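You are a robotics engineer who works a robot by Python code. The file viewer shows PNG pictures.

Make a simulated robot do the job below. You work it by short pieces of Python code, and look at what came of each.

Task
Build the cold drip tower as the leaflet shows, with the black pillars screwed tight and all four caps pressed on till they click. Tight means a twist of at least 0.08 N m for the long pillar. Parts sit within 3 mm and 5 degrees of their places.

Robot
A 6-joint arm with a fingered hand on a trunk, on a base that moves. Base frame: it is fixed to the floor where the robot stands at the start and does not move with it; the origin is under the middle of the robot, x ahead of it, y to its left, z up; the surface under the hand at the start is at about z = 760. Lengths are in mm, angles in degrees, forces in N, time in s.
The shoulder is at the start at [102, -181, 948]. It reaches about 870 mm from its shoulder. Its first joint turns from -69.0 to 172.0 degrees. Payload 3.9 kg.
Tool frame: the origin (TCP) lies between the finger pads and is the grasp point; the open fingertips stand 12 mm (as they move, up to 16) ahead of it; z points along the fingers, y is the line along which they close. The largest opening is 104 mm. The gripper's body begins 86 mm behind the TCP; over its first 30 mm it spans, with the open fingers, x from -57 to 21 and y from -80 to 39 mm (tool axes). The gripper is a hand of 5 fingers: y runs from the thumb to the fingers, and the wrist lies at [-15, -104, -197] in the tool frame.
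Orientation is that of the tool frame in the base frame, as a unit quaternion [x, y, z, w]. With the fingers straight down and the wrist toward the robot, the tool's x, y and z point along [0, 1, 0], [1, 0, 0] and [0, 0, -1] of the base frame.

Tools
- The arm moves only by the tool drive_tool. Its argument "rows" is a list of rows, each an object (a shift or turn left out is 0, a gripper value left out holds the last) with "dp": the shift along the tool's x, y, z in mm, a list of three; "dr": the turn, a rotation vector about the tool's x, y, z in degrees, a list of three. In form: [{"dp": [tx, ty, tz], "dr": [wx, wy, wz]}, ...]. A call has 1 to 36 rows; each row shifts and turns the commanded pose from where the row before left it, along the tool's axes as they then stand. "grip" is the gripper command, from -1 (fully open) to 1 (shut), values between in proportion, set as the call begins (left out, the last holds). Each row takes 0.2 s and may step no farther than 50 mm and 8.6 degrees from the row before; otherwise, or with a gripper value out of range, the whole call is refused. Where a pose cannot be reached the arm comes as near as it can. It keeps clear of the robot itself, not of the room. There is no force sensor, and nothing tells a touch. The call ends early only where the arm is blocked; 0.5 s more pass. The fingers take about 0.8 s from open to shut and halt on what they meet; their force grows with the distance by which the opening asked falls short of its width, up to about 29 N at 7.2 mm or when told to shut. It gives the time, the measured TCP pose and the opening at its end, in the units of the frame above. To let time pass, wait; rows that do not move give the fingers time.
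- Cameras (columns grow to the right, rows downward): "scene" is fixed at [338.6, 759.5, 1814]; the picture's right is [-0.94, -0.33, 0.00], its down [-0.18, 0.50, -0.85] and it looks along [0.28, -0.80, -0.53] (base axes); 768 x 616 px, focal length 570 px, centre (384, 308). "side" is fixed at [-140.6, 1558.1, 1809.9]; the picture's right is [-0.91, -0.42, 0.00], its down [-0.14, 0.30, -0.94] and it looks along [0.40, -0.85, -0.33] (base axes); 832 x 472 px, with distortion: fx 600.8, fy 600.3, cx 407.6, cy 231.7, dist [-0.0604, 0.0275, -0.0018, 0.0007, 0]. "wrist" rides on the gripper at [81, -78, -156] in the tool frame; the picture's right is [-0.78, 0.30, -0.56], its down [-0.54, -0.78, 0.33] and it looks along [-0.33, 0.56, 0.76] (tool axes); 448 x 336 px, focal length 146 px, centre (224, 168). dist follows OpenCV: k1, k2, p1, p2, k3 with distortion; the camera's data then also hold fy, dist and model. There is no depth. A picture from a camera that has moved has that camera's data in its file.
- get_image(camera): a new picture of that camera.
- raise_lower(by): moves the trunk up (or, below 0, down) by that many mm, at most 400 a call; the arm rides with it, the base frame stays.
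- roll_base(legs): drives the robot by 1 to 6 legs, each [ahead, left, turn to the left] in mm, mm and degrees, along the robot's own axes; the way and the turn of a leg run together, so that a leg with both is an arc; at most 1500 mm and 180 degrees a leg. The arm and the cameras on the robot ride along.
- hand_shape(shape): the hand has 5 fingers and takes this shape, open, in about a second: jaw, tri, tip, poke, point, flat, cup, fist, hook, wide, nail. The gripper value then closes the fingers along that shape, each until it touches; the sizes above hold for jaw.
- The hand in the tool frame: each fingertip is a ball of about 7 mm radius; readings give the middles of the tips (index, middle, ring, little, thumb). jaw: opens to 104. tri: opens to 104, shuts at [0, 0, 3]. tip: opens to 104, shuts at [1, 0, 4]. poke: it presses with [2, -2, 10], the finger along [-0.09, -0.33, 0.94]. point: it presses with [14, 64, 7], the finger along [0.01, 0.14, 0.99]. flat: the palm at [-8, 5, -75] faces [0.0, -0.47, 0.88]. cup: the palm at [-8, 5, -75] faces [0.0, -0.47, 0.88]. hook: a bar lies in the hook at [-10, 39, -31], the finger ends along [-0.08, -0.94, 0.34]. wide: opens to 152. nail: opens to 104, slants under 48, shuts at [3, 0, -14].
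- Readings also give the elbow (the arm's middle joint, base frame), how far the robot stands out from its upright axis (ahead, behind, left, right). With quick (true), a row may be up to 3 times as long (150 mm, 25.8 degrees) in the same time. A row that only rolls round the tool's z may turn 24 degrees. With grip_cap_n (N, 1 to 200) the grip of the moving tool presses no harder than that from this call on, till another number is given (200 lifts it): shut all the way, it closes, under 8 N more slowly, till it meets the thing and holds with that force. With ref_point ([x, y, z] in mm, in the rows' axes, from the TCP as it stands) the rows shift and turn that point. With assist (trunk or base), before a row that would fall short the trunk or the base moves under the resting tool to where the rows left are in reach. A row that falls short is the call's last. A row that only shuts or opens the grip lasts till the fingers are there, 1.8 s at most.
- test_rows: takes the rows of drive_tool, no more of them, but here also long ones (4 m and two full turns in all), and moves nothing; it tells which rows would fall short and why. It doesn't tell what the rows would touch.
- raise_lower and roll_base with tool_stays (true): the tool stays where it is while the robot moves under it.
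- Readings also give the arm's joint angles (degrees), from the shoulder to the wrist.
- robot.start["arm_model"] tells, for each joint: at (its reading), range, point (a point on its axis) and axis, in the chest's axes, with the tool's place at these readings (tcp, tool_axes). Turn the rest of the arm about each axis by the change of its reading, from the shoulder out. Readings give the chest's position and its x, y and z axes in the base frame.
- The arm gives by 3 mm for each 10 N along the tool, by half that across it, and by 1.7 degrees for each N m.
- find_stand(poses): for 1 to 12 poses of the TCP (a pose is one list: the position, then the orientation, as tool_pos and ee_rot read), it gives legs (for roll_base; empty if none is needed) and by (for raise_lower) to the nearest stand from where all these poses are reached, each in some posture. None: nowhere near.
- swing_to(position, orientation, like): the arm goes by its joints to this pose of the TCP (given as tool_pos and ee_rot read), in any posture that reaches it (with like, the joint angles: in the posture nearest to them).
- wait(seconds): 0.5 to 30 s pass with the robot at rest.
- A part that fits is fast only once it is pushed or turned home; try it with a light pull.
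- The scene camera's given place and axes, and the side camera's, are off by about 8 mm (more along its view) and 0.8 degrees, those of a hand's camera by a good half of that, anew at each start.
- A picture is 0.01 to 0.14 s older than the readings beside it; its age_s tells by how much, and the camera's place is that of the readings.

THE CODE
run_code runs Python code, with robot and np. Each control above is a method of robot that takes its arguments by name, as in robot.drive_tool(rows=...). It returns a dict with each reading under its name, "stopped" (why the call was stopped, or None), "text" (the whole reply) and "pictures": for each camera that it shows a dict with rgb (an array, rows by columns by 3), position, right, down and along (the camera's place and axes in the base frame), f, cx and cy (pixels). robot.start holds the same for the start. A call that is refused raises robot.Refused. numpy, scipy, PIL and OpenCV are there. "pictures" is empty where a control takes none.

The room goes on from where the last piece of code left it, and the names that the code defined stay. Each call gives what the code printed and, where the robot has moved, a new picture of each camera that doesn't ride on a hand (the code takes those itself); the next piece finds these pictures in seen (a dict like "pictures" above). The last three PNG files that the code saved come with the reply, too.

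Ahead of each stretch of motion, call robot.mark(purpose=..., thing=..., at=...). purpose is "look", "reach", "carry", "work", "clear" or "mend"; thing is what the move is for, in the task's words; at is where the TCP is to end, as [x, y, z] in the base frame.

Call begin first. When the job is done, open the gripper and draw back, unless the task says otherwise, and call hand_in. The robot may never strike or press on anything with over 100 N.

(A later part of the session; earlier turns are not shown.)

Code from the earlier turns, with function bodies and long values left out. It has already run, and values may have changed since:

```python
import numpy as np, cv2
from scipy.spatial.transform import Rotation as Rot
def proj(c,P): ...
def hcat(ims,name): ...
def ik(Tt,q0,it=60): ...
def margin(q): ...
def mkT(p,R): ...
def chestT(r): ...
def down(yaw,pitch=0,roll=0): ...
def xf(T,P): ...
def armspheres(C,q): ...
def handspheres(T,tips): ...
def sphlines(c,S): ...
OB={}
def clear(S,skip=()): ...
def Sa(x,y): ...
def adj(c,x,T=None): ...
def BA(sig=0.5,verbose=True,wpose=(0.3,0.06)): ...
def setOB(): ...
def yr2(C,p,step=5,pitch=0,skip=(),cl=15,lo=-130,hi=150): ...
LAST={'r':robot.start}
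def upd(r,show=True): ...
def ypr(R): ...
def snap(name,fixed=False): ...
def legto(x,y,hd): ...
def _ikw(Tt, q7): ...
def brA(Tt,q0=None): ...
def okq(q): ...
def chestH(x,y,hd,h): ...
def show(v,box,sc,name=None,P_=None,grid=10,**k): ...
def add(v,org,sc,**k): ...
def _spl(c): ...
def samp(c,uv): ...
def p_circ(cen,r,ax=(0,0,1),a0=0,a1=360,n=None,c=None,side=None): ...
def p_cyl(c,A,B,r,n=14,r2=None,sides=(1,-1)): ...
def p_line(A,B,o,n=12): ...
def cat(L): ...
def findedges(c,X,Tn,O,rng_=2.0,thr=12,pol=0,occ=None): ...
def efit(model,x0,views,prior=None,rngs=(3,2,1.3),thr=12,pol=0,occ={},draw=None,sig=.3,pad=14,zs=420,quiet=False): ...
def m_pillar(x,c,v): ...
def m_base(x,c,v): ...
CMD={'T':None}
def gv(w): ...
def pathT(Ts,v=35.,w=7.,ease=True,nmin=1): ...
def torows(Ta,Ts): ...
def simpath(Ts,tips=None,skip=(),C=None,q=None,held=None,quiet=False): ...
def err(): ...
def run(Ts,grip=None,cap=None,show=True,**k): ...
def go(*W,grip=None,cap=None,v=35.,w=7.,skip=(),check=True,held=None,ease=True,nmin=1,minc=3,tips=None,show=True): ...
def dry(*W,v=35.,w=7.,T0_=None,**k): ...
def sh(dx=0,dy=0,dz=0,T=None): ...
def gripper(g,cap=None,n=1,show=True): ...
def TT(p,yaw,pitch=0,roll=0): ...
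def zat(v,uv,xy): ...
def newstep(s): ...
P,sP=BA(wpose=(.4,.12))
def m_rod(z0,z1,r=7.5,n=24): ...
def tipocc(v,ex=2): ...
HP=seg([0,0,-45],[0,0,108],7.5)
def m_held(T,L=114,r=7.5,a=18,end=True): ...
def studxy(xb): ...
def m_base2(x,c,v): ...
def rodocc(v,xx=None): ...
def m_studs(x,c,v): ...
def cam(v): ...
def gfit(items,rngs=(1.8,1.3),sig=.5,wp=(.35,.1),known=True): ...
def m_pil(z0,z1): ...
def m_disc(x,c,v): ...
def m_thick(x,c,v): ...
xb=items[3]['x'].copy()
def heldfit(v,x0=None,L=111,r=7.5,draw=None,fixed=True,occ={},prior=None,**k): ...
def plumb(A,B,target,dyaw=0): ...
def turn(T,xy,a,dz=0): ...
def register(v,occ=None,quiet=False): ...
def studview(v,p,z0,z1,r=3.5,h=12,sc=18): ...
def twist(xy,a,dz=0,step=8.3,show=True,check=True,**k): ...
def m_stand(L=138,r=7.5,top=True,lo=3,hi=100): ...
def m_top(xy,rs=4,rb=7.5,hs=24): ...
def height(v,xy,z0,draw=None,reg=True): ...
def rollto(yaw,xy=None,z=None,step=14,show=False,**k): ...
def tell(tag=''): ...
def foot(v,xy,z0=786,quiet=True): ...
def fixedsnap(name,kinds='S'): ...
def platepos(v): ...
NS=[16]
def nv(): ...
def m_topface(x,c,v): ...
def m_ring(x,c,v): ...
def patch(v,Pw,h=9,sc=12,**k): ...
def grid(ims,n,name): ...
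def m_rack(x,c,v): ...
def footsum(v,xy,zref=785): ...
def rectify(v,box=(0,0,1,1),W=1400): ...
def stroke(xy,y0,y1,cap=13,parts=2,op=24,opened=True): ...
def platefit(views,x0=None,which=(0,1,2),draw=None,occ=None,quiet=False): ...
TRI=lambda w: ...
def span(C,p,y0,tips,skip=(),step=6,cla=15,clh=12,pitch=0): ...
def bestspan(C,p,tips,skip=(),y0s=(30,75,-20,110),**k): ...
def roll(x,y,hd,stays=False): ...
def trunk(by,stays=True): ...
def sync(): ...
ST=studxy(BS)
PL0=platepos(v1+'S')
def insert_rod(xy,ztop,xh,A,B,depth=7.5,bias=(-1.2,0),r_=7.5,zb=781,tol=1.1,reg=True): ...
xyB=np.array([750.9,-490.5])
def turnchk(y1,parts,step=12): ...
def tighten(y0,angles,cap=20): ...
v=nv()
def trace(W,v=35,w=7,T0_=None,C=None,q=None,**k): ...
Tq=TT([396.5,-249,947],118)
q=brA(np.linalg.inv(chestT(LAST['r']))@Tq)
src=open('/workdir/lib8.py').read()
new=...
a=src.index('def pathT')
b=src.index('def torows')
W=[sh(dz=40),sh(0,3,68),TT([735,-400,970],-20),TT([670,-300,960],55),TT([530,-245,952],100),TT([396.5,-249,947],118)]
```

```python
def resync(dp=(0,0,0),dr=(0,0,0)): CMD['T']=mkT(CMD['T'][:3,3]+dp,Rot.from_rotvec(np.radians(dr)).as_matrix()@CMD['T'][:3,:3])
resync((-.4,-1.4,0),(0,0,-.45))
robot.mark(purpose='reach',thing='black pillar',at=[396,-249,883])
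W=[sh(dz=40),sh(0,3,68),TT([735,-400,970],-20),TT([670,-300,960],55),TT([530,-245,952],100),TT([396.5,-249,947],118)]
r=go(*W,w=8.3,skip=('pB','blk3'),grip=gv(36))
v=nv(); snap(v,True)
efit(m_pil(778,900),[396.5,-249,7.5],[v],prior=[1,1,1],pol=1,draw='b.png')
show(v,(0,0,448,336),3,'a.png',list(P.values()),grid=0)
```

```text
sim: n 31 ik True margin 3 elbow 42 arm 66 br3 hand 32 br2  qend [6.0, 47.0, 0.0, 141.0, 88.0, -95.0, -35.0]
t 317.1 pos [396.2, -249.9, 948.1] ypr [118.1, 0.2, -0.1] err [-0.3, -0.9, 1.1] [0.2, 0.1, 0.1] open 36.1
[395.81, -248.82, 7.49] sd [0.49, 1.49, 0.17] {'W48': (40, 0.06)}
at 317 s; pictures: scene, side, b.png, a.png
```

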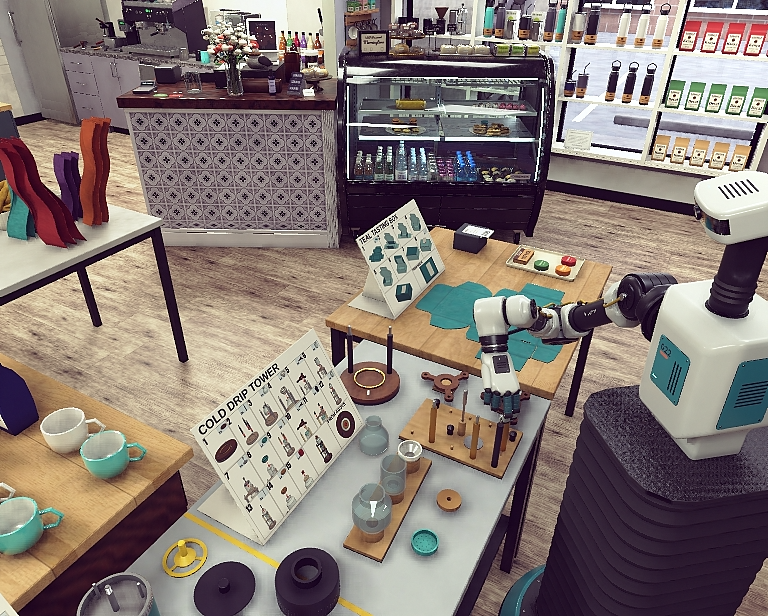

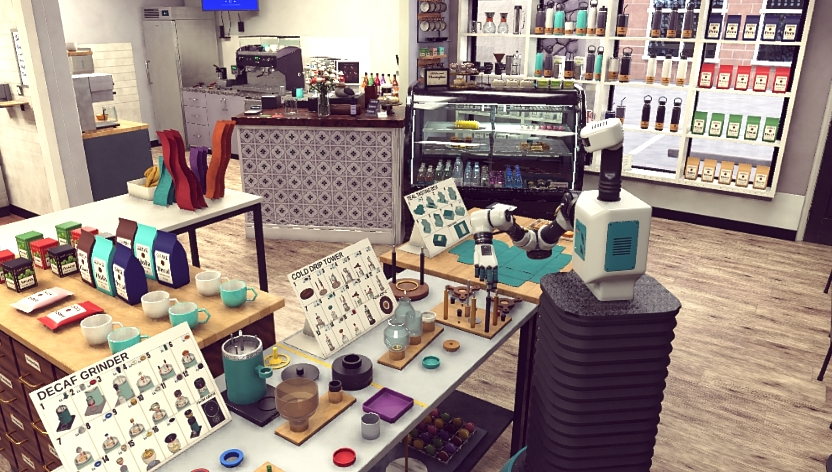

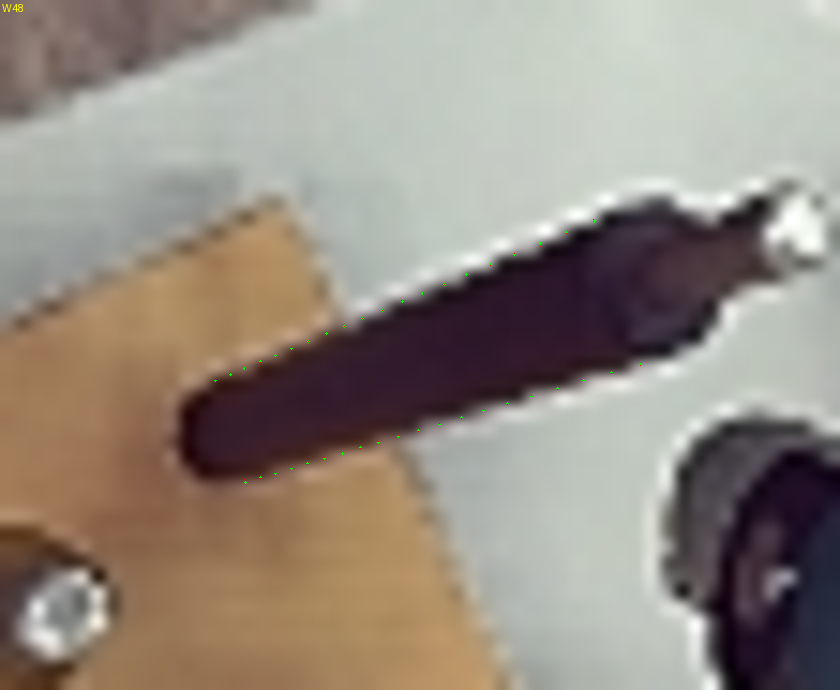

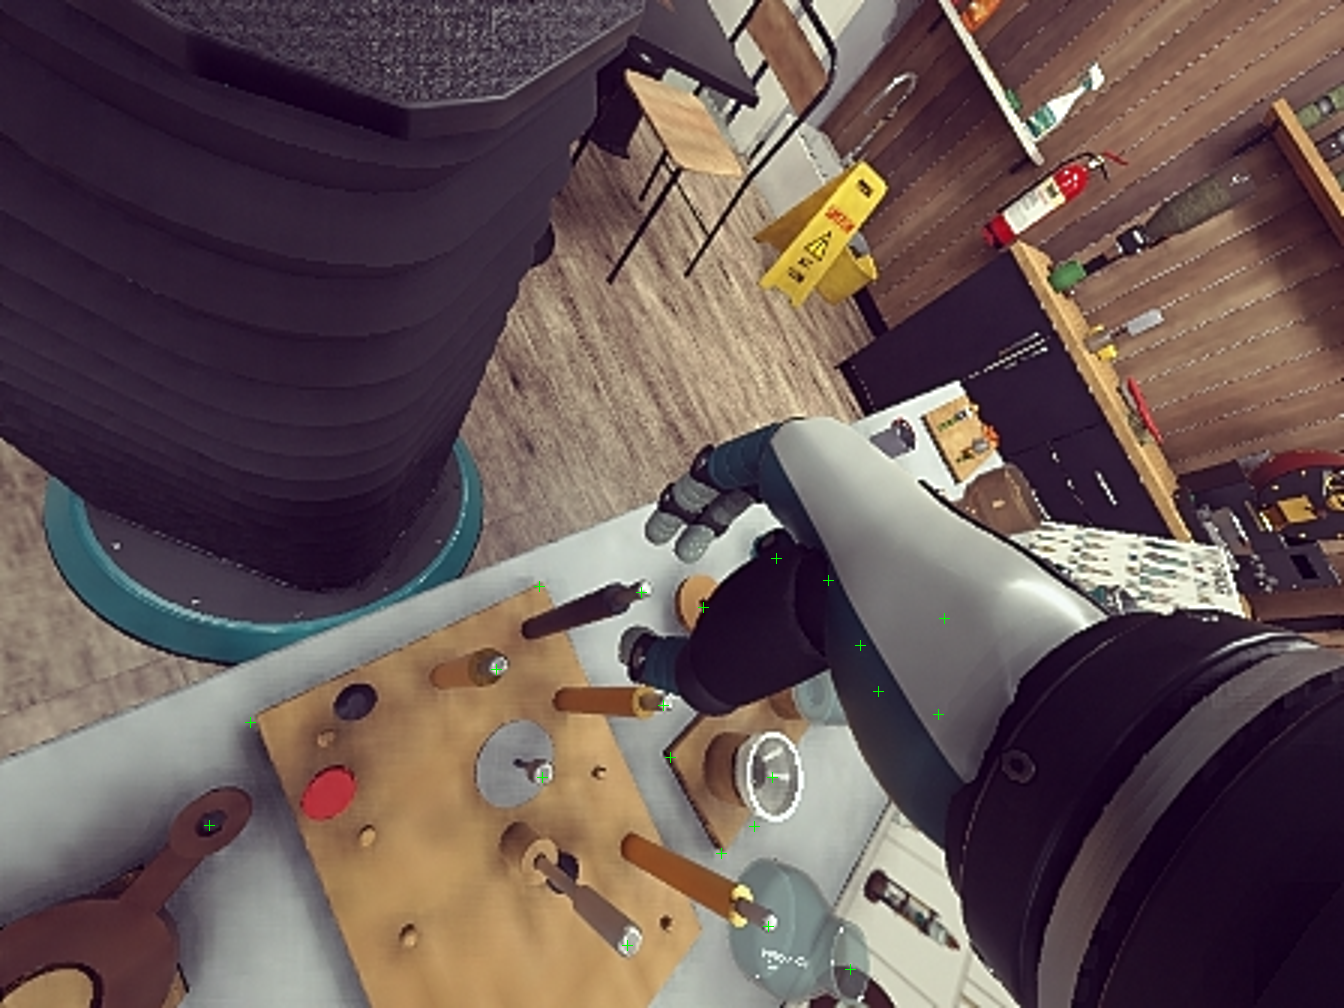

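```python
print(proj(cam('W48'),P['needle'])*3)
hcat([show(k,(445,380,490,440),8,grid=0,P_=[P['needle']]) for k in ('S','W33S','W34S','W48S')],'a.png')
hcat([show(k,(450,270,480,320),11,grid=0,P_=[P['needle']]) for k in ('D','W33D','W34D','W48D')],'b.png')
```

```text
[627.4 945.8]
at 317 s; pictures: a.png, b.png
```

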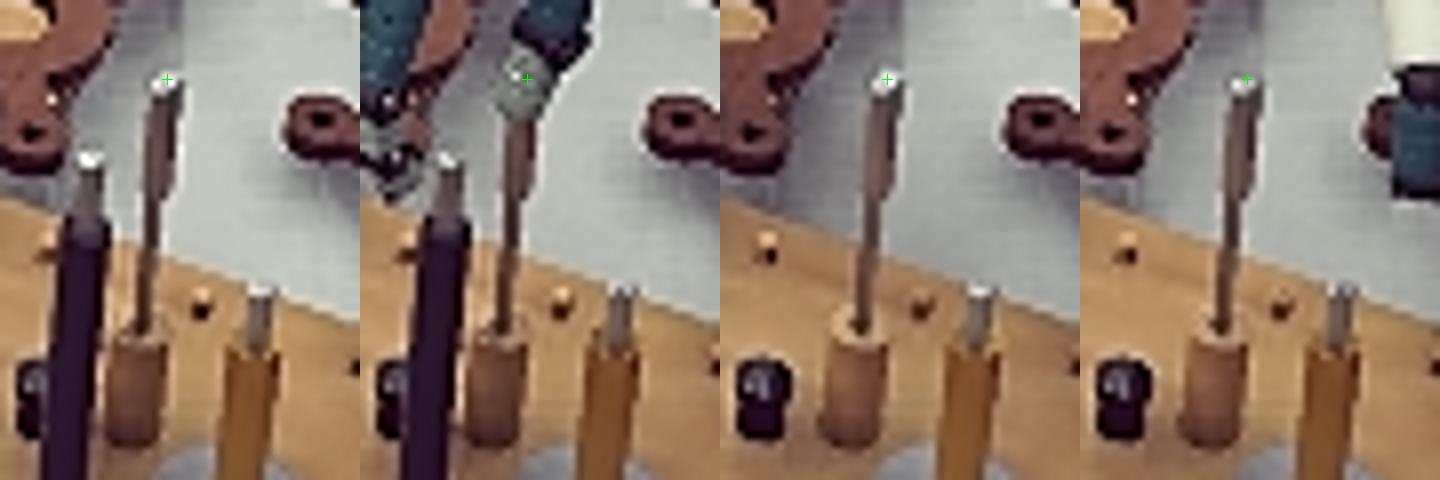

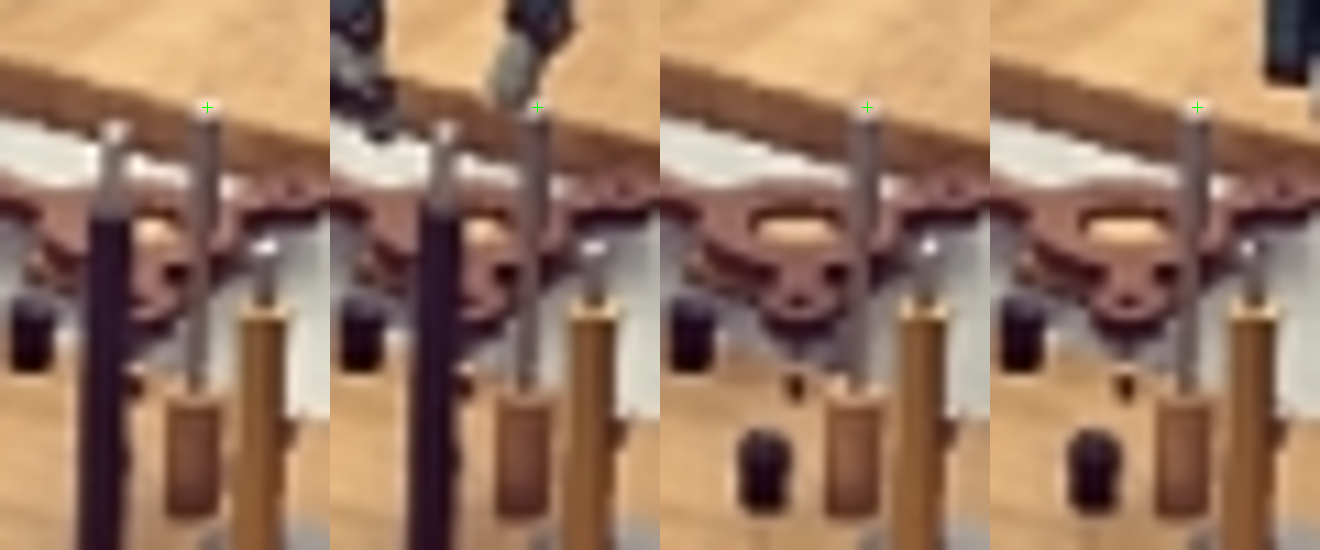

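```python
r=go(TT([396.4,-248.3,882],118),skip=('blk3',),v=28)
gripper(1,cap=12,show=False); tell('shut')
OB.pop('blk3')
xyA=ST[1].copy()
robot.mark(purpose='carry',thing='black pillar',at=[775,-380,895])
W=[sh(dz=25),sh(10,14,48),TT([460,-218,938],110),TT([575,-232,938],95),TT([680,-305,934],78),TT([760,-368,924],71),TT([*xyA,915],70)]
ok,ca,ch,q=trace(W,v=30,held=HP)
if ok:
    r=go(*W,held=HP,v=30); tell()
    v=nv(); snap(v,True); register(v,rodocc(v))
    xh,A,B=heldfit(v,L=114,draw='a.png'); print('off',B[:2]-xyA)
    hcat([studview(k,xyA,781,793.5) for k in (v,v+'S',v+'D')],'b.png')
```

```text
sim: n 4 ik True margin 4 elbow 136 arm 93 needle hand 22 br3  qend [0.0, 34.0, 0.0, 136.0, 75.0, -101.0, -46.0]
t 318.2 pos [397.1, -247.8, 883.5] ypr [118.1, 0.2, -0.1] err [0.7, 0.5, 1.5] [0.2, 0.1, 0.1] open 36.1
shut t 320.0 [396.3, -247.7, 883.4] yaw 118.1 err [-0.1, 0.6, 1.4] 0.13 open 7.9 [[9.3, 13.5, 4.0], [-8.7, 10.5, 3.9], [-0.4, -10.8, 3.3]]
sim: n 18 ik True margin 6 elbow 47 arm 86 br3 hand 29 br2 held 5 plate qend [55.0, 37.0, 0.0, 47.0, 55.0, -88.0, -61.0]
   [(36, 137, -100), (32, 134, -108), (29, 126, -108), (30, 116, -105), (31, 106, -102), (35, 98, -97), (38, 88, -93), (39, 74, -92), (37, 52, -89)]
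sim: n 18 ik True margin 6 elbow 47 arm 86 br3 hand 29 br2 held 5 plate qend [55.0, 37.0, 0.0, 47.0, 55.0, -88.0, -61.0]
t 324.8 pos [777.6, -380.0, 916.8] ypr [70.0, -0.0, 0.1] err [2.8, -0.2, 1.8] [0.0, 0.1, -0.0] open 7.5
 t 324.8 [777.6, -380.0, 916.8] yaw 70.0 err [2.8, -0.2, 1.8] -0.04 open 7.5 [[9.3, 13.5, 4.0], [-8.6, 8.0, 3.2], [-0.8, -8.9, 3.2]]
reg W49 [-0.0, 0.08, 0.45, -0.04, -0.03, 0.0] 48 med 0.07
[2.38, 4.18, 3.16, -0.45, 114.84] sd [0.35, 0.38, 0.26, 0.26, 0.61] {'W49': (56, 0.09), 'W49S': (59, 0.17), 'W49D': (56, 0.13)}
at TCP [ 776.8 -375.3  916.8] end [ 774.2 -379.3  802. ] lean [-1.3 -2. ]
off [-0.5  0.5]
at 325 s; pictures: scene, side, a.png, b.png
```

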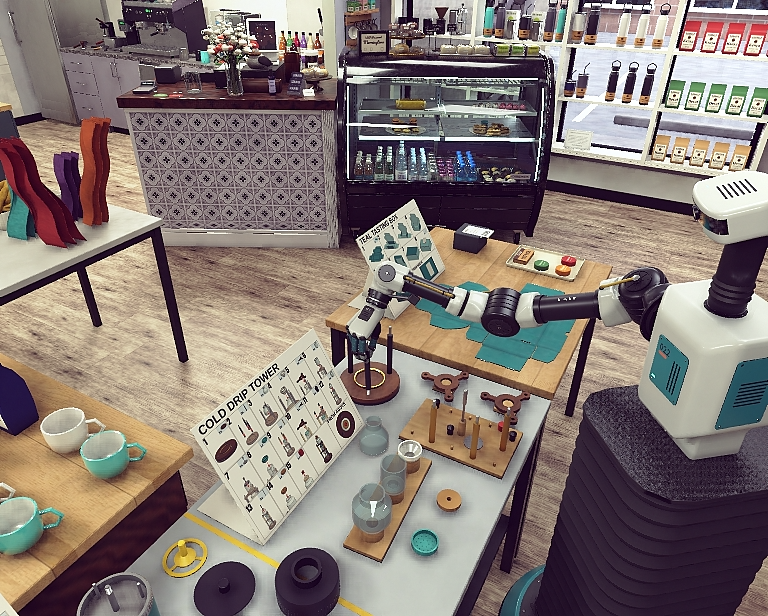

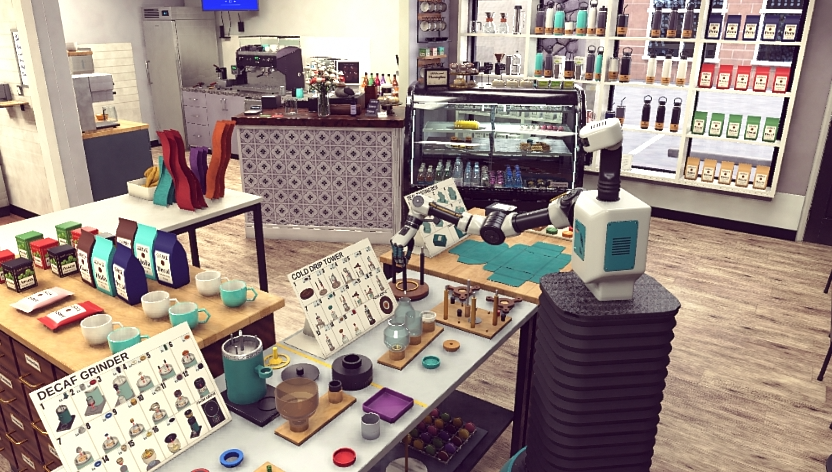

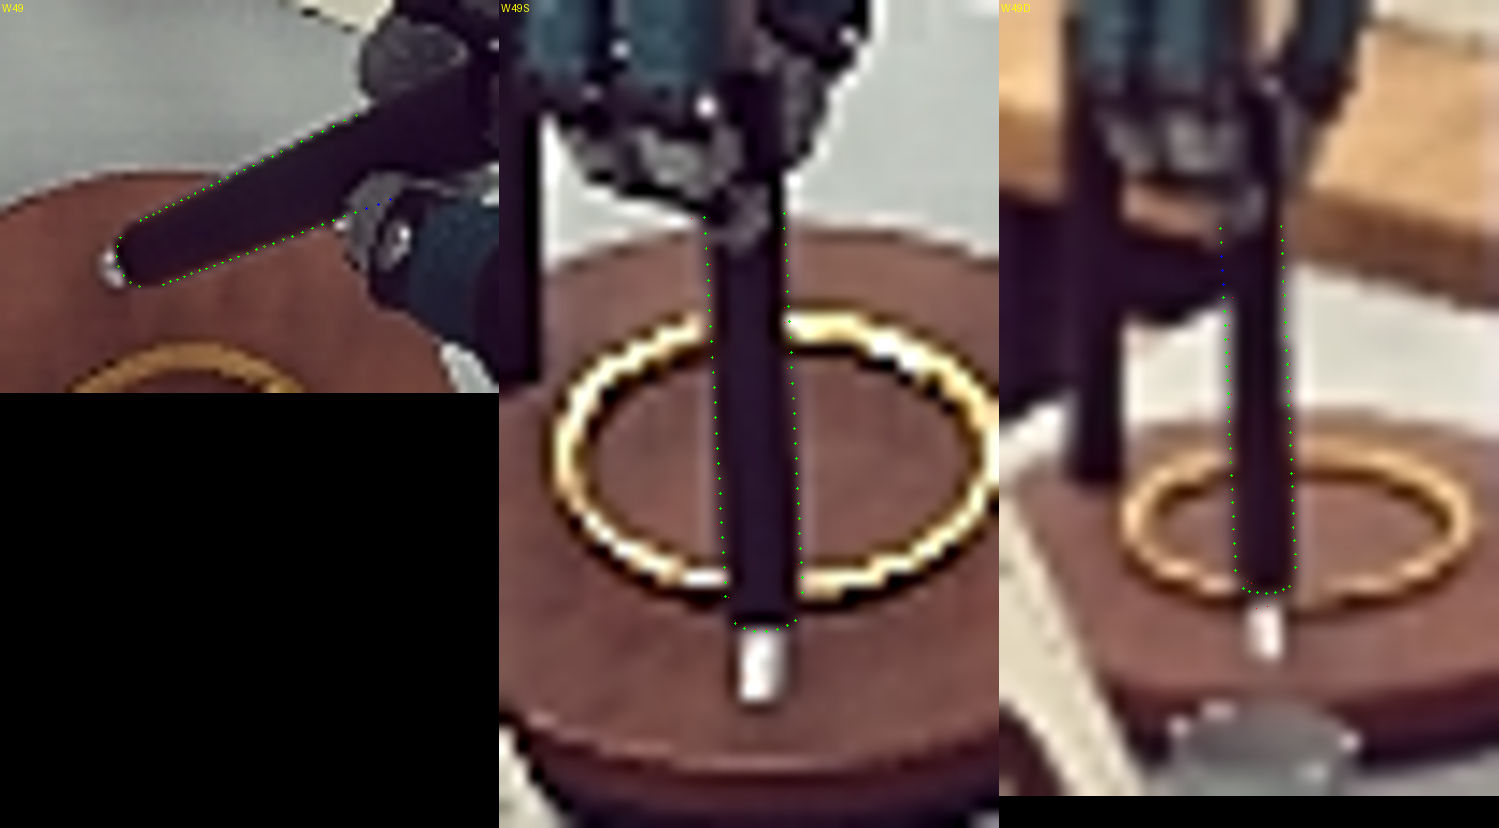

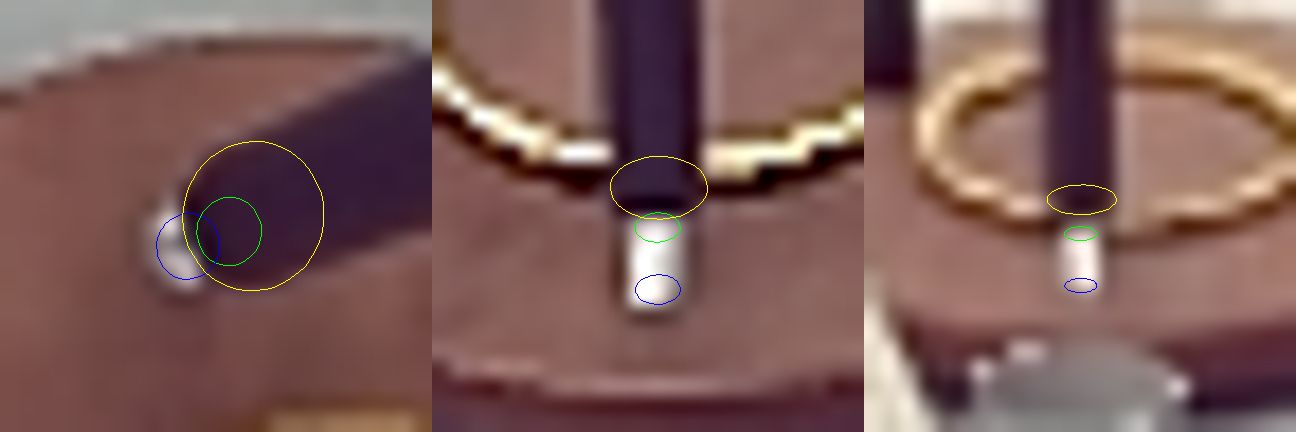

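```python
xh,A,B,ok=insert_rod(xyA,793.5,xh,A,B,bias=(-.8,0))
print(ypr(CMD['T'][:3,:3]),bestspan(chestT(LAST['r']),[*xyA,898],TRI(24),step=3))
```

```text
reg W50 [-0.1, 0.63, 0.34, 0.08, 0.02, 0.0] 41 med 0.08
[2.09, 3.99, 1.83, -0.3, 113.98] sd [0.34, 0.37, 0.27, 0.26, 0.6] {'W50': (56, 0.07), 'W50S': (58, 0.2), 'W50D': (57, 0.05)}
at TCP [ 774.6 -379.9  910.3] end [ 774.4 -379.6  796.2] lean [-0.1  0.2]
off [-0.4  0.2]
hover t 325.6 [775.2, -384.4, 910.1] yaw 69.8 err [1.7, -0.1, 0.7] -0.16 open 7.5 [[9.3, 13.5, 4.0], [-8.6, 8.0, 3.2], [-0.8, -8.9, 3.2]]
3 in t 326.4 [774.8, -384.6, 904.7] yaw 69.8 err [0.9, -0.2, 1.0] -0.16 open 7.4 [[9.3, 13.5, 4.0], [-8.6, 8.0, 3.2], [-0.8, -8.9, 3.2]]
in t 327.3 [774.8, -383.9, 901.2] yaw 69.8 err [0.9, 0.5, 2.0] -0.16 open 6.7 [[9.3, 13.5, 4.0], [-9.3, 8.1, 3.7], [-1.4, -8.8, 3.1]]
reg W51 [0.07, 0.14, 0.11, 0.05, -0.03, 0.03] 42 med 0.09
[2.06, 4.33, 1.73, -0.77, 114.48] sd [0.34, 0.38, 0.28, 0.29, 0.9] {'W51': (55, 0.05), 'W51S': (58, 0.21), 'W51D': (58, 0.05)}
at TCP [ 774.4 -379.1  901.4] end [ 774.4 -379.4  786.8] lean [ 0.  -0.1]
off [-0.3  0.4]
[70.   2.2 -0.1] (-84, 78)
at 327 s; pictures: scene, side, a.png, b.png
```

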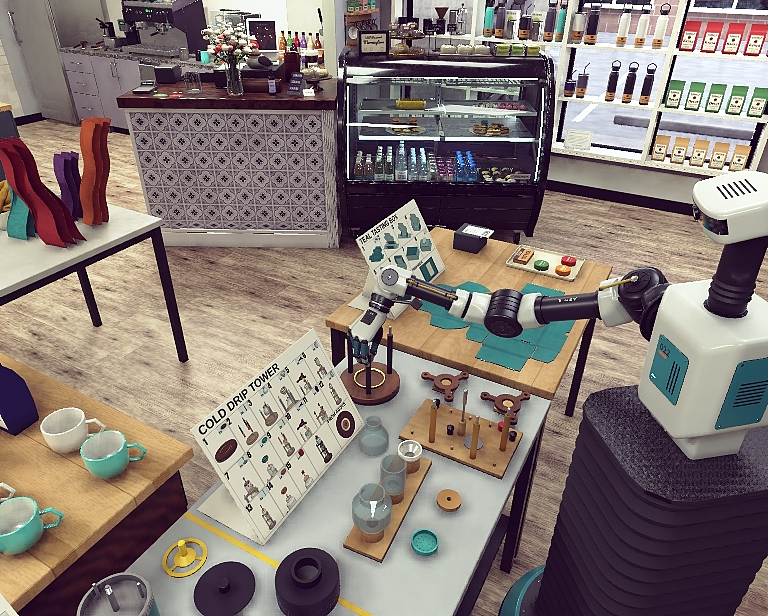

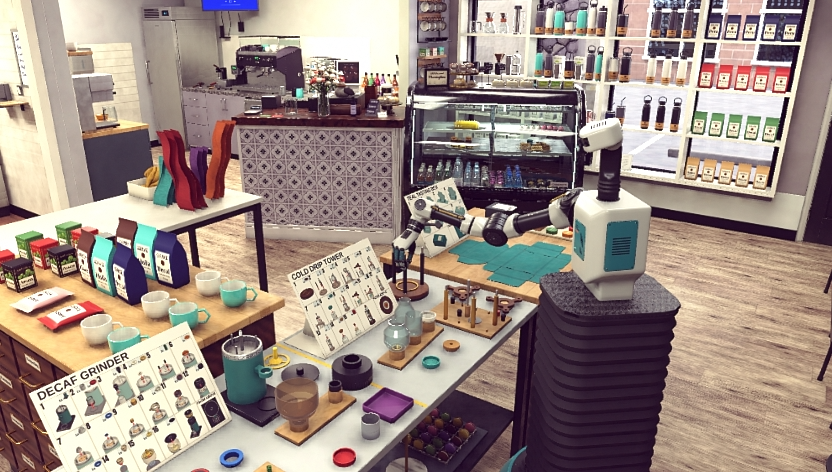

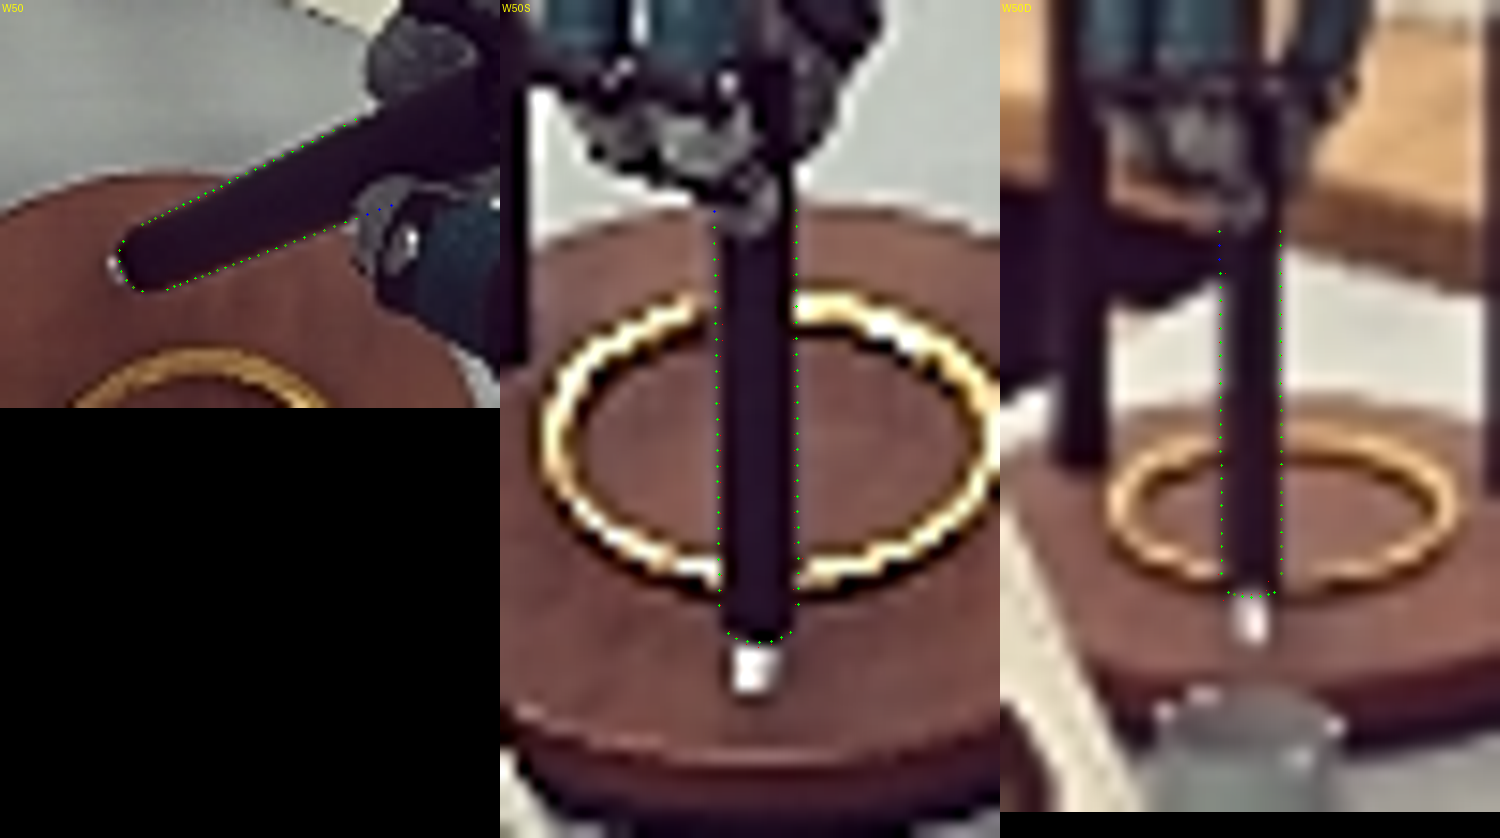

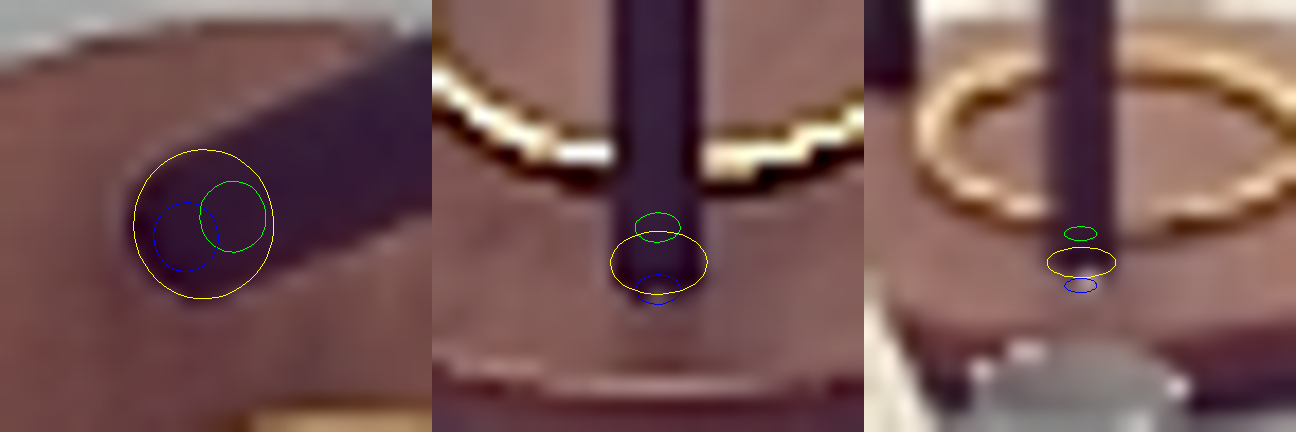

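```python
robot.mark(purpose='work',thing='black pillar',at=[774,-380,896])
xyA=np.array([774.4,-379.6]); print(footsum('W51S',xyA),footsum('W51D',xyA))
r=twist(xyA+[-.9,0],-146,-.6); tell()
gripper(gv(25),show=False); v=nv(); snap(v,True); print(footsum(v+'S',xyA),footsum(v+'D',xyA))
go(TT([*(xyA+[-1,-.3]),897.5],-60),w=8.4,show=False,ease=False)
PL0=platepos(v+'S'); tot=146
for i in range(6):
    if not stroke(xyA,73,-77,parts=1): break
    tot+=150
print(tot)
```

```text
-18.09 -8.06
sim: n 18 ik True margin 19 elbow 38 arm 30 needle hand 42 pB  qend [57.0, 14.0, 0.0, 38.0, -31.0, -96.0, 91.0]
t 331.3 pos [770.6, -376.6, 900.0] ypr [-76.2, 2.3, -0.2] err [0.1, -0.8, 1.4] [-0.1, 0.0, -0.2] open 6.7
 t 331.3 [770.6, -376.6, 900.0] yaw -76.2 err [0.1, -0.8, 1.4] -0.22 open 6.7 [[7.6, 14.0, 3.7], [-8.4, 7.9, 4.5], [-1.6, -9.4, 3.4]]
-17.8 -8.17
pl [0.0, -0.2] err [-1.4, 0.7, 0.7] -0.03 [[7.9, 10.3], [-10.5, 7.2], [-0.7, -11.7]]
W53 t 343.9 foot -18.2 -10.33
pl [0.0, -0.2] err [-0.9, 0.1, 0.2] -0.37 [[9.0, 10.9], [-8.9, 6.6], [-1.2, -12.2]]
W54 t 353.7 foot -18.18 -10.26
pl [-0.0, -0.3] err [-0.8, 0.1, 0.5] -0.03 [[7.1, 10.3], [-10.3, 6.5], [-2.4, -12.1]]
W55 t 363.5 foot -18.66 -11.08
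pl [0.0, -0.3] err [0.4, 1.1, 1.1] -0.03 [[8.0, 10.2], [-10.3, 8.9], [-1.7, -12.6]]
W56 t 373.7 foot -18.9 -12.38
pl [0.0, -0.3] err [-0.1, 1.1, 0.9] -0.14 [[8.1, 10.8], [-10.6, 7.5], [-3.3, -11.8]]
W57 t 382.3 foot -19.19 -13.05
pl [0.3, -0.1] err [-0.8, 0.3, 0.2] -0.14 [[9.2, 10.4], [-10.0, 5.7], [-2.4, -11.6]]
W58 t 390.8 foot -19.23 -12.56
1046
at 391 s; pictures: scene, side
```

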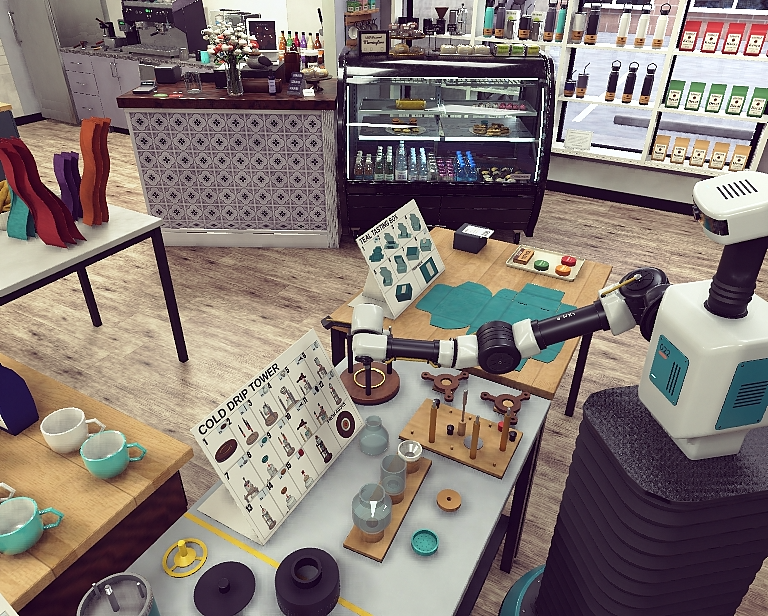

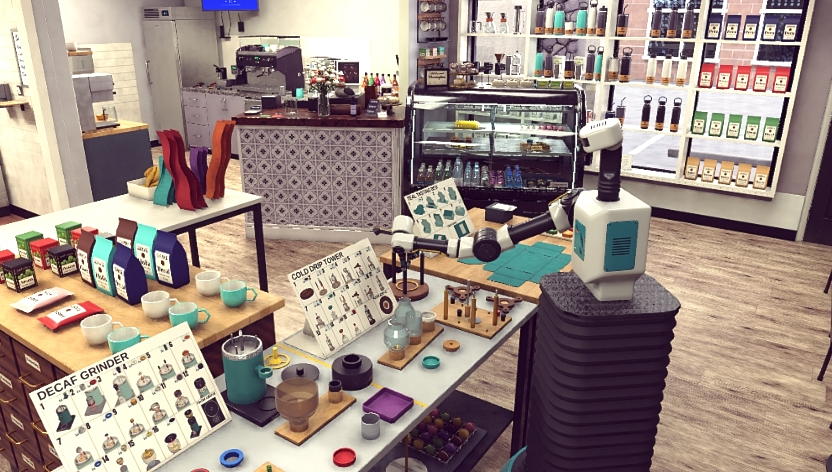

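```python
for i in range(5):
    ok=stroke(xyA,73,-77,parts=2 if i<2 else 3)
    print(foot('W%d'%NS[0],xyA,783))
    if not ok: break
    tot+=150
print(tot)
```

```text
pl [0.3, -0.1] err [-0.4, -0.5, 0.8] -0.43 [[7.8, 11.2], [-9.8, 6.9], [-1.3, -12.0]]
pl [0.3, -0.2] err [-1.0, 2.3, 0.7] -0.14 [[6.8, 10.8], [-9.9, 7.2], [-1.3, -12.0]]
W59 t 402.2 foot -19.46 -12.72
[781.6, 781.8, 783.2]
pl [0.3, -0.1] err [-0.1, -1.3, 0.4] -0.27 [[9.1, 10.2], [-10.0, 7.6], [-1.7, -12.5]]
pl [0.3, -0.1] err [-0.2, 1.0, 0.8] -0.03 [[8.0, 10.5], [-10.4, 7.6], [-1.7, -12.5]]
W60 t 412.5 foot -20.19 -13.08
[780.9, 781.0, 782.3]
pl [0.2, -0.1] err [1.9, 0.5, 1.5] -0.41 [[9.4, 10.7], [-10.7, 6.2], [-1.9, -12.2]]
pl [0.3, -0.2] err [-0.7, -1.3, 0.1] -0.07 [[9.6, 9.9], [-8.9, 6.8], [0.0, -12.6]]
pl [0.3, -0.1] err [0.1, -1.0, 1.3] -0.26 [[8.7, 9.9], [-8.8, 5.2], [0.0, -12.6]]
W61 t 422.6 foot -20.3 -13.58
[780.5, 780.5, 782.8]
pl [0.4, -0.1] err [1.3, -1.1, 0.6] 0.10 [[9.9, 8.8], [-8.9, 7.9], [-4.3, -10.5]]
W62 t 429.5 foot -20.67 -15.04
[780.4, 780.6, 783.3]
1496
at 430 s; pictures: scene, side
```

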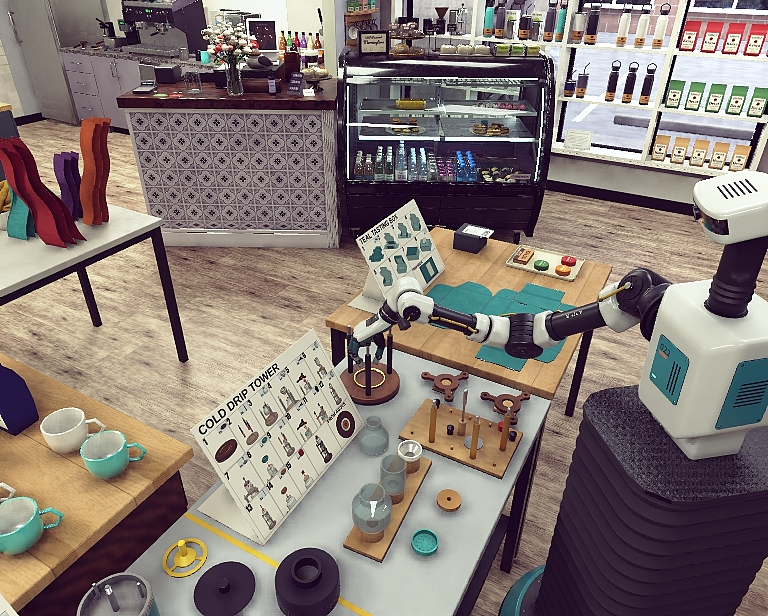

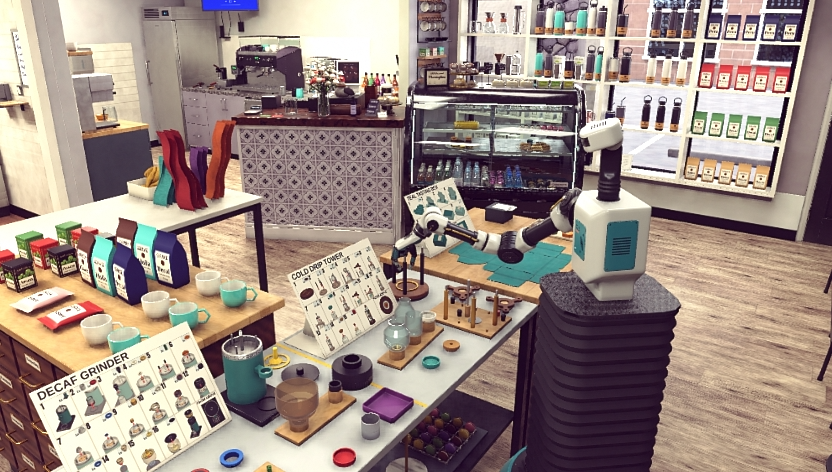

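```python
tighten(None,(5,-13,-31),cap=22)
gripper(gv(30),show=False); tell('open')
v=nv(); snap(v,True); print(footsum(v+'S',xyA),footsum(v+'D',xyA),foot(v,xyA,783))
```

```text
shut t 430.7 [775.5, -380.6, 900.3] yaw 23.0 err [2.1, -0.7, 2.8] 0.00 open 5.5 [[8.0, 9.9, 3.2], [-8.2, 7.5, 5.5], [-0.6, -14.6, 4.0]]
turn pl [0.4, -0.2] t 432.2 [774.6, -381.7, 898.6] yaw 4.8 err [1.2, -1.8, 1.1] -0.22 open 2.4 [[9.2, 9.8, 5.9], [-9.2, 4.1, 1.6], [-2.7, -11.1, 3.1]]
turn pl [0.4, -0.2] t 433.2 [773.7, -378.9, 898.0] yaw -12.8 err [0.3, 1.0, 0.5] 0.25 open 2.8 [[9.3, 8.5, 4.3], [-10.0, 4.9, 2.1], [-5.1, -10.3, 1.8]]
turn pl [0.4, -0.3] t 434.2 [772.2, -380.5, 897.6] yaw -30.8 err [-1.2, -0.6, 0.1] 0.18 open 2.8 [[9.0, 9.7, 4.4], [-9.8, 1.7, 0.9], [-6.8, -7.4, 1.1]]
open t 435.7 [774.2, -379.9, 898.0] yaw -31.0 err [0.8, 0.0, 0.5] -0.02 open 30.6 [[8.6, 22.0, 4.0], [-9.0, 21.9, 4.0], [-0.7, -22.9, 2.0]]
-20.3 -13.81 [780.5, 780.5, 782.1]
at 436 s; pictures: scene, side
```

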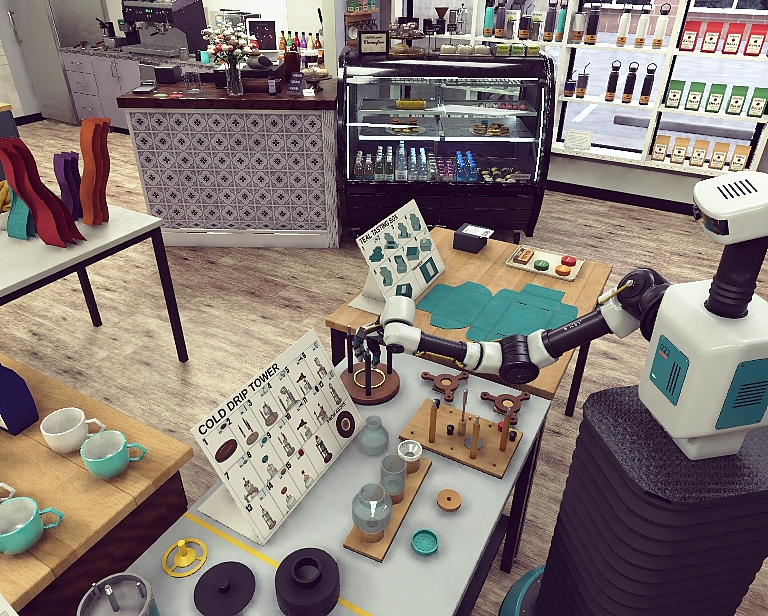

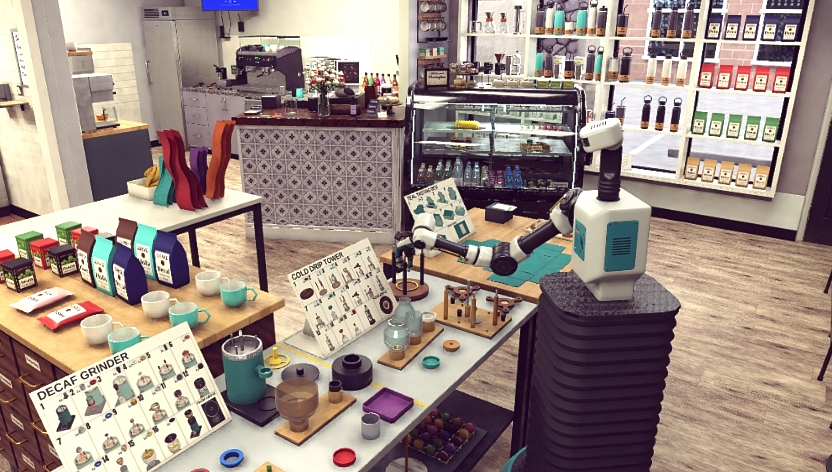

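```python
OB['pA']=(774.4,-379.6,8,943); xyC=np.array([858.7,-455.2])
Cc=chestT(LAST['r']); Ci=np.linalg.inv(Cc); qn=np.array(LAST['r']['joint angles'])
for nm_,xy in (('pA',xyA),('pB',xyB),('pC',xyC)):
    for be in (50,60):
        o=[]
        for y in range(-120,21,15):
            T=TT([*xy,903],y,0,be); q,ok=ik(Ci@T,np.array([35,35,0,80,10,-70,80.]))
            o.append('%d:%s'%(y,'x' if not ok else '%d/%d/%d m%d a%d h%d'%(q[1],q[3],q[5],margin(q),clear(armspheres(Cc,q))[0],clear(handspheres(T,TRI(30)),(nm_,))[0])))
        print(nm_,be,' | '.join(o))
```

```text
pA 50 -120:8/37/-93 m10 a30 h64 | -105:10/58/-86 m25 a1 h54 | -90:13/72/-78 m36 a-8 h47 | -75:18/82/-69 m41 a5 h36 | -60:25/89/-60 m48 a39 h18 | -45:34/91/-49 m52 a66 h5 | -30:42/90/-39 m53 a100 h4 | -15:48/85/-36 m58 a77 h-6 | 0:50/72/-46 m68 a61 h-17 | 15:46/48/-67 m46 a53 h0
pA 60 -120:7/36/-90 m0 a9 h63 | -105:9/58/-81 m14 a-9 h55 | -90:13/72/-71 m25 a-25 h44 | -75:18/81/-60 m34 a-5 h37 | -60:26/87/-48 m43 a20 h18 | -45:34/89/-36 m54 a50 h4 | -30:42/88/-26 m55 a94 h3 | -15:50/83/-27 m60 a73 h-9 | 0:51/65/-45 m63 a57 h-18 | 15:x
pB 50 -120:19/59/-95 m19 a0 h47 | -105:23/74/-88 m26 a17 h58 | -90:29/85/-79 m35 a54 h72 | -75:38/92/-68 m38 a64 h77 | -60:49/95/-53 m40 a98 h81 | -45:59/92/-33 m41 a146 h82 | -30:66/88/-16 m50 a148 h79 | -15:71/83/-18 m57 a143 h75 | 0:64/63/-46 m53 a143 h65 | 15:x
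pB 60 -120:18/58/-90 m9 a-14 h47 | -105:22/73/-81 m18 a5 h60 | -90:28/84/-71 m23 a30 h73 | -75:37/90/-58 m25 a50 h77 | -60:48/91/-42 m22 a99 h80 | -45:57/86/-21 m18 a140 h83 | -30:61/82/-4 m48 a148 h79 | -15:70/74/-21 m35 a145 h77 | 0:61/51/-53 m42 a141 h68 | 15:x
pC 50 -120:x | -105:18/24/-68 m17 a39 h0 | -90:22/47/-63 m34 a15 h4 | -75:27/59/-54 m47 a43 h-6 | -60:33/65/-45 m56 a65 h-17 | -45:39/66/-37 m62 a54 h0 | -30:44/61/-35 m59 a52 h13 | -15:46/40/-46 m38 a68 h33 | 0:x | 15:x
pC 60 -120:x | -105:18/27/-65 m6 a12 h-6 | -90:22/48/-57 m20 a7 h3 | -75:27/59/-46 m32 a45 h-9 | -60:33/63/-33 m47 a57 h-18 | -45:39/64/-24 m62 a46 h-6 | -30:45/60/-26 m58 a46 h7 | -15:x | 0:x | 15:x
at 436 s; pictures: none, as the robot has not moved
```

```python
def TG(xy,z,y,be):
    R=down(y,0,be); return mkT(np.array([xy[0],xy[1],z])-R@[0,0,3.5],R)
for nm_,xy in (('pA',xyA),('pB',xyB),('pC',xyC)):
    for be in (40,46):
        o=[]
        for y in range(-95,16,10):
            T=TG(xy,904,y,be); q,ok=ik(Ci@T,np.array([35,35,0,80,10,-70,80.]))
            o.append('%d:%s'%(y,'x' if not ok else '%d/%d a%d h%d'%(q[3],q[5],clear(armspheres(Cc,q))[0],clear(handspheres(T,TRI(26)),(nm_,))[0])))
        print(nm_,be,' | '.join(o))
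```

```text
pA 40 -95:66/-88 a9 h50 | -85:74/-83 a5 h46 | -75:81/-78 a13 h36 | -65:86/-73 a29 h24 | -55:90/-68 a54 h12 | -45:91/-62 a82 h5 | -35:92/-56 a108 h7 | -25:90/-50 a105 h4 | -15:87/-48 a91 h0 | -5:81/-49 a79 h0 | 5:72/-55 a69 h5 | 15:60/-65 a62 h5
pA 46 -95:68/-84 a3 h50 | -85:76/-79 a0 h46 | -75:83/-73 a9 h36 | -65:88/-68 a29 h24 | -55:91/-61 a56 h12 | -45:92/-55 a77 h3 | -35:92/-48 a98 h5 | -25:90/-43 a99 h0 | -15:86/-41 a84 h-6 | -5:80/-44 a72 h-10 | 5:69/-54 a63 h-4 | 15:53/-66 a58 h4
pB 40 -95:81/-90 a49 h66 | -85:87/-84 a76 h75 | -75:92/-78 a90 h80 | -65:95/-69 a101 h82 | -55:96/-59 a121 h85 | -45:96/-47 a145 h84 | -35:93/-35 a147 h82 | -25:90/-26 a147 h80 | -15:86/-25 a143 h75 | -5:78/-36 a143 h67 | 5:66/-52 a143 h60 | 15:49/-69 a145 h54
pB 46 -95:82/-85 a46 h68 | -85:88/-79 a70 h76 | -75:93/-72 a74 h80 | -65:96/-63 a91 h83 | -55:96/-51 a117 h85 | -45:94/-38 a147 h85 | -35:91/-25 a149 h83 | -25:89/-17 a149 h81 | -15:85/-20 a145 h77 | -5:74/-35 a145 h70 | 5:59/-54 a146 h62 | 15:36/-74 a148 h56
pC 40 -95:37/-70 a42 h7 | -85:48/-67 a34 h4 | -75:56/-63 a44 h0 | -65:61/-58 a64 h0 | -55:64/-53 a76 h5 | -45:65/-49 a70 h14 | -35:63/-46 a66 h26 | -25:58/-46 a70 h32 | -15:47/-49 a76 h39 | -5:x | 5:x | 15:x
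pC 46 -95:41/-68 a24 h5 | -85:52/-64 a25 h1 | -75:59/-59 a44 h-6 | -65:64/-53 a67 h-10 | -55:66/-47 a68 h-4 | -45:66/-42 a62 h6 | -35:64/-40 a58 h18 | -25:58/-41 a62 h26 | -15:44/-47 a72 h37 | -5:x | 5:x | 15:x
at 436 s; pictures: none, as the robot has not moved
```

```python
robot.mark(purpose='work',thing='black pillar',at=[772,-381,906])
def plate3(v,x0=None,draw=None,quiet=True,views=None,occ=None):
    """centre and angle of the plate from its rim and the three pillars"""
    def m(x,c,v_):
        L=m_base2([x[0],x[1],*xb[2:5]],c,v_)
        for p in studxy([x[0],x[1],0,0,0,65.2,x[2]]): L+=[p_cyl(c,[*p,786],[*p,850],7.5,16)]
        return L
    return efit(m,PF if x0 is None else x0,views or [v],prior=[20,20,20],pol=1,draw=draw,rngs=(3,2,1.3),quiet=quiet,occ=occ or {})
PF=np.array([795.,-441.8,-12.]); PF=plate3('W63S',quiet=False)
def tell2(tag):
    r=LAST['r']; e=err(); fixedsnap('tmp'); pf=plate3('tmpS')
    print(tag,r['time'],'err',e[0].round(1).tolist(),e[1].round(2).tolist(),[r['fingertips'][i] for i in (0,1,4)],'plate',(pf-PF).round(2).tolist()); return pf
r=go(TG(xyA+[-.8,0],904,-50,44),w=7.5,skip=('pA',),minc=2)
v=nv(); snap(v,True)
show(v,(150,140,290,260),8,'a.png',gamma=.7); show(v+'S',(330,290,440,400),9,'b.png',gamma=.8)
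```

```text
[795.36, -441.59, -12.15] sd [0.19, 0.39, 0.19] {'W63S': (148, 0.08)}
sim: n 8 ik True margin 31 elbow 73 arm 37 needle hand 8 pB  qend [15.0, 31.0, 0.0, 92.0, -4.0, -61.0, 102.0]
t 437.8 pos [772.0, -380.4, 908.2] ypr [-50.2, -0.2, 44.0] err [0.3, 0.8, 1.7] [0.2, 0.1, -0.2] open 30.3
at 438 s; pictures: scene, side, a.png, b.png
```

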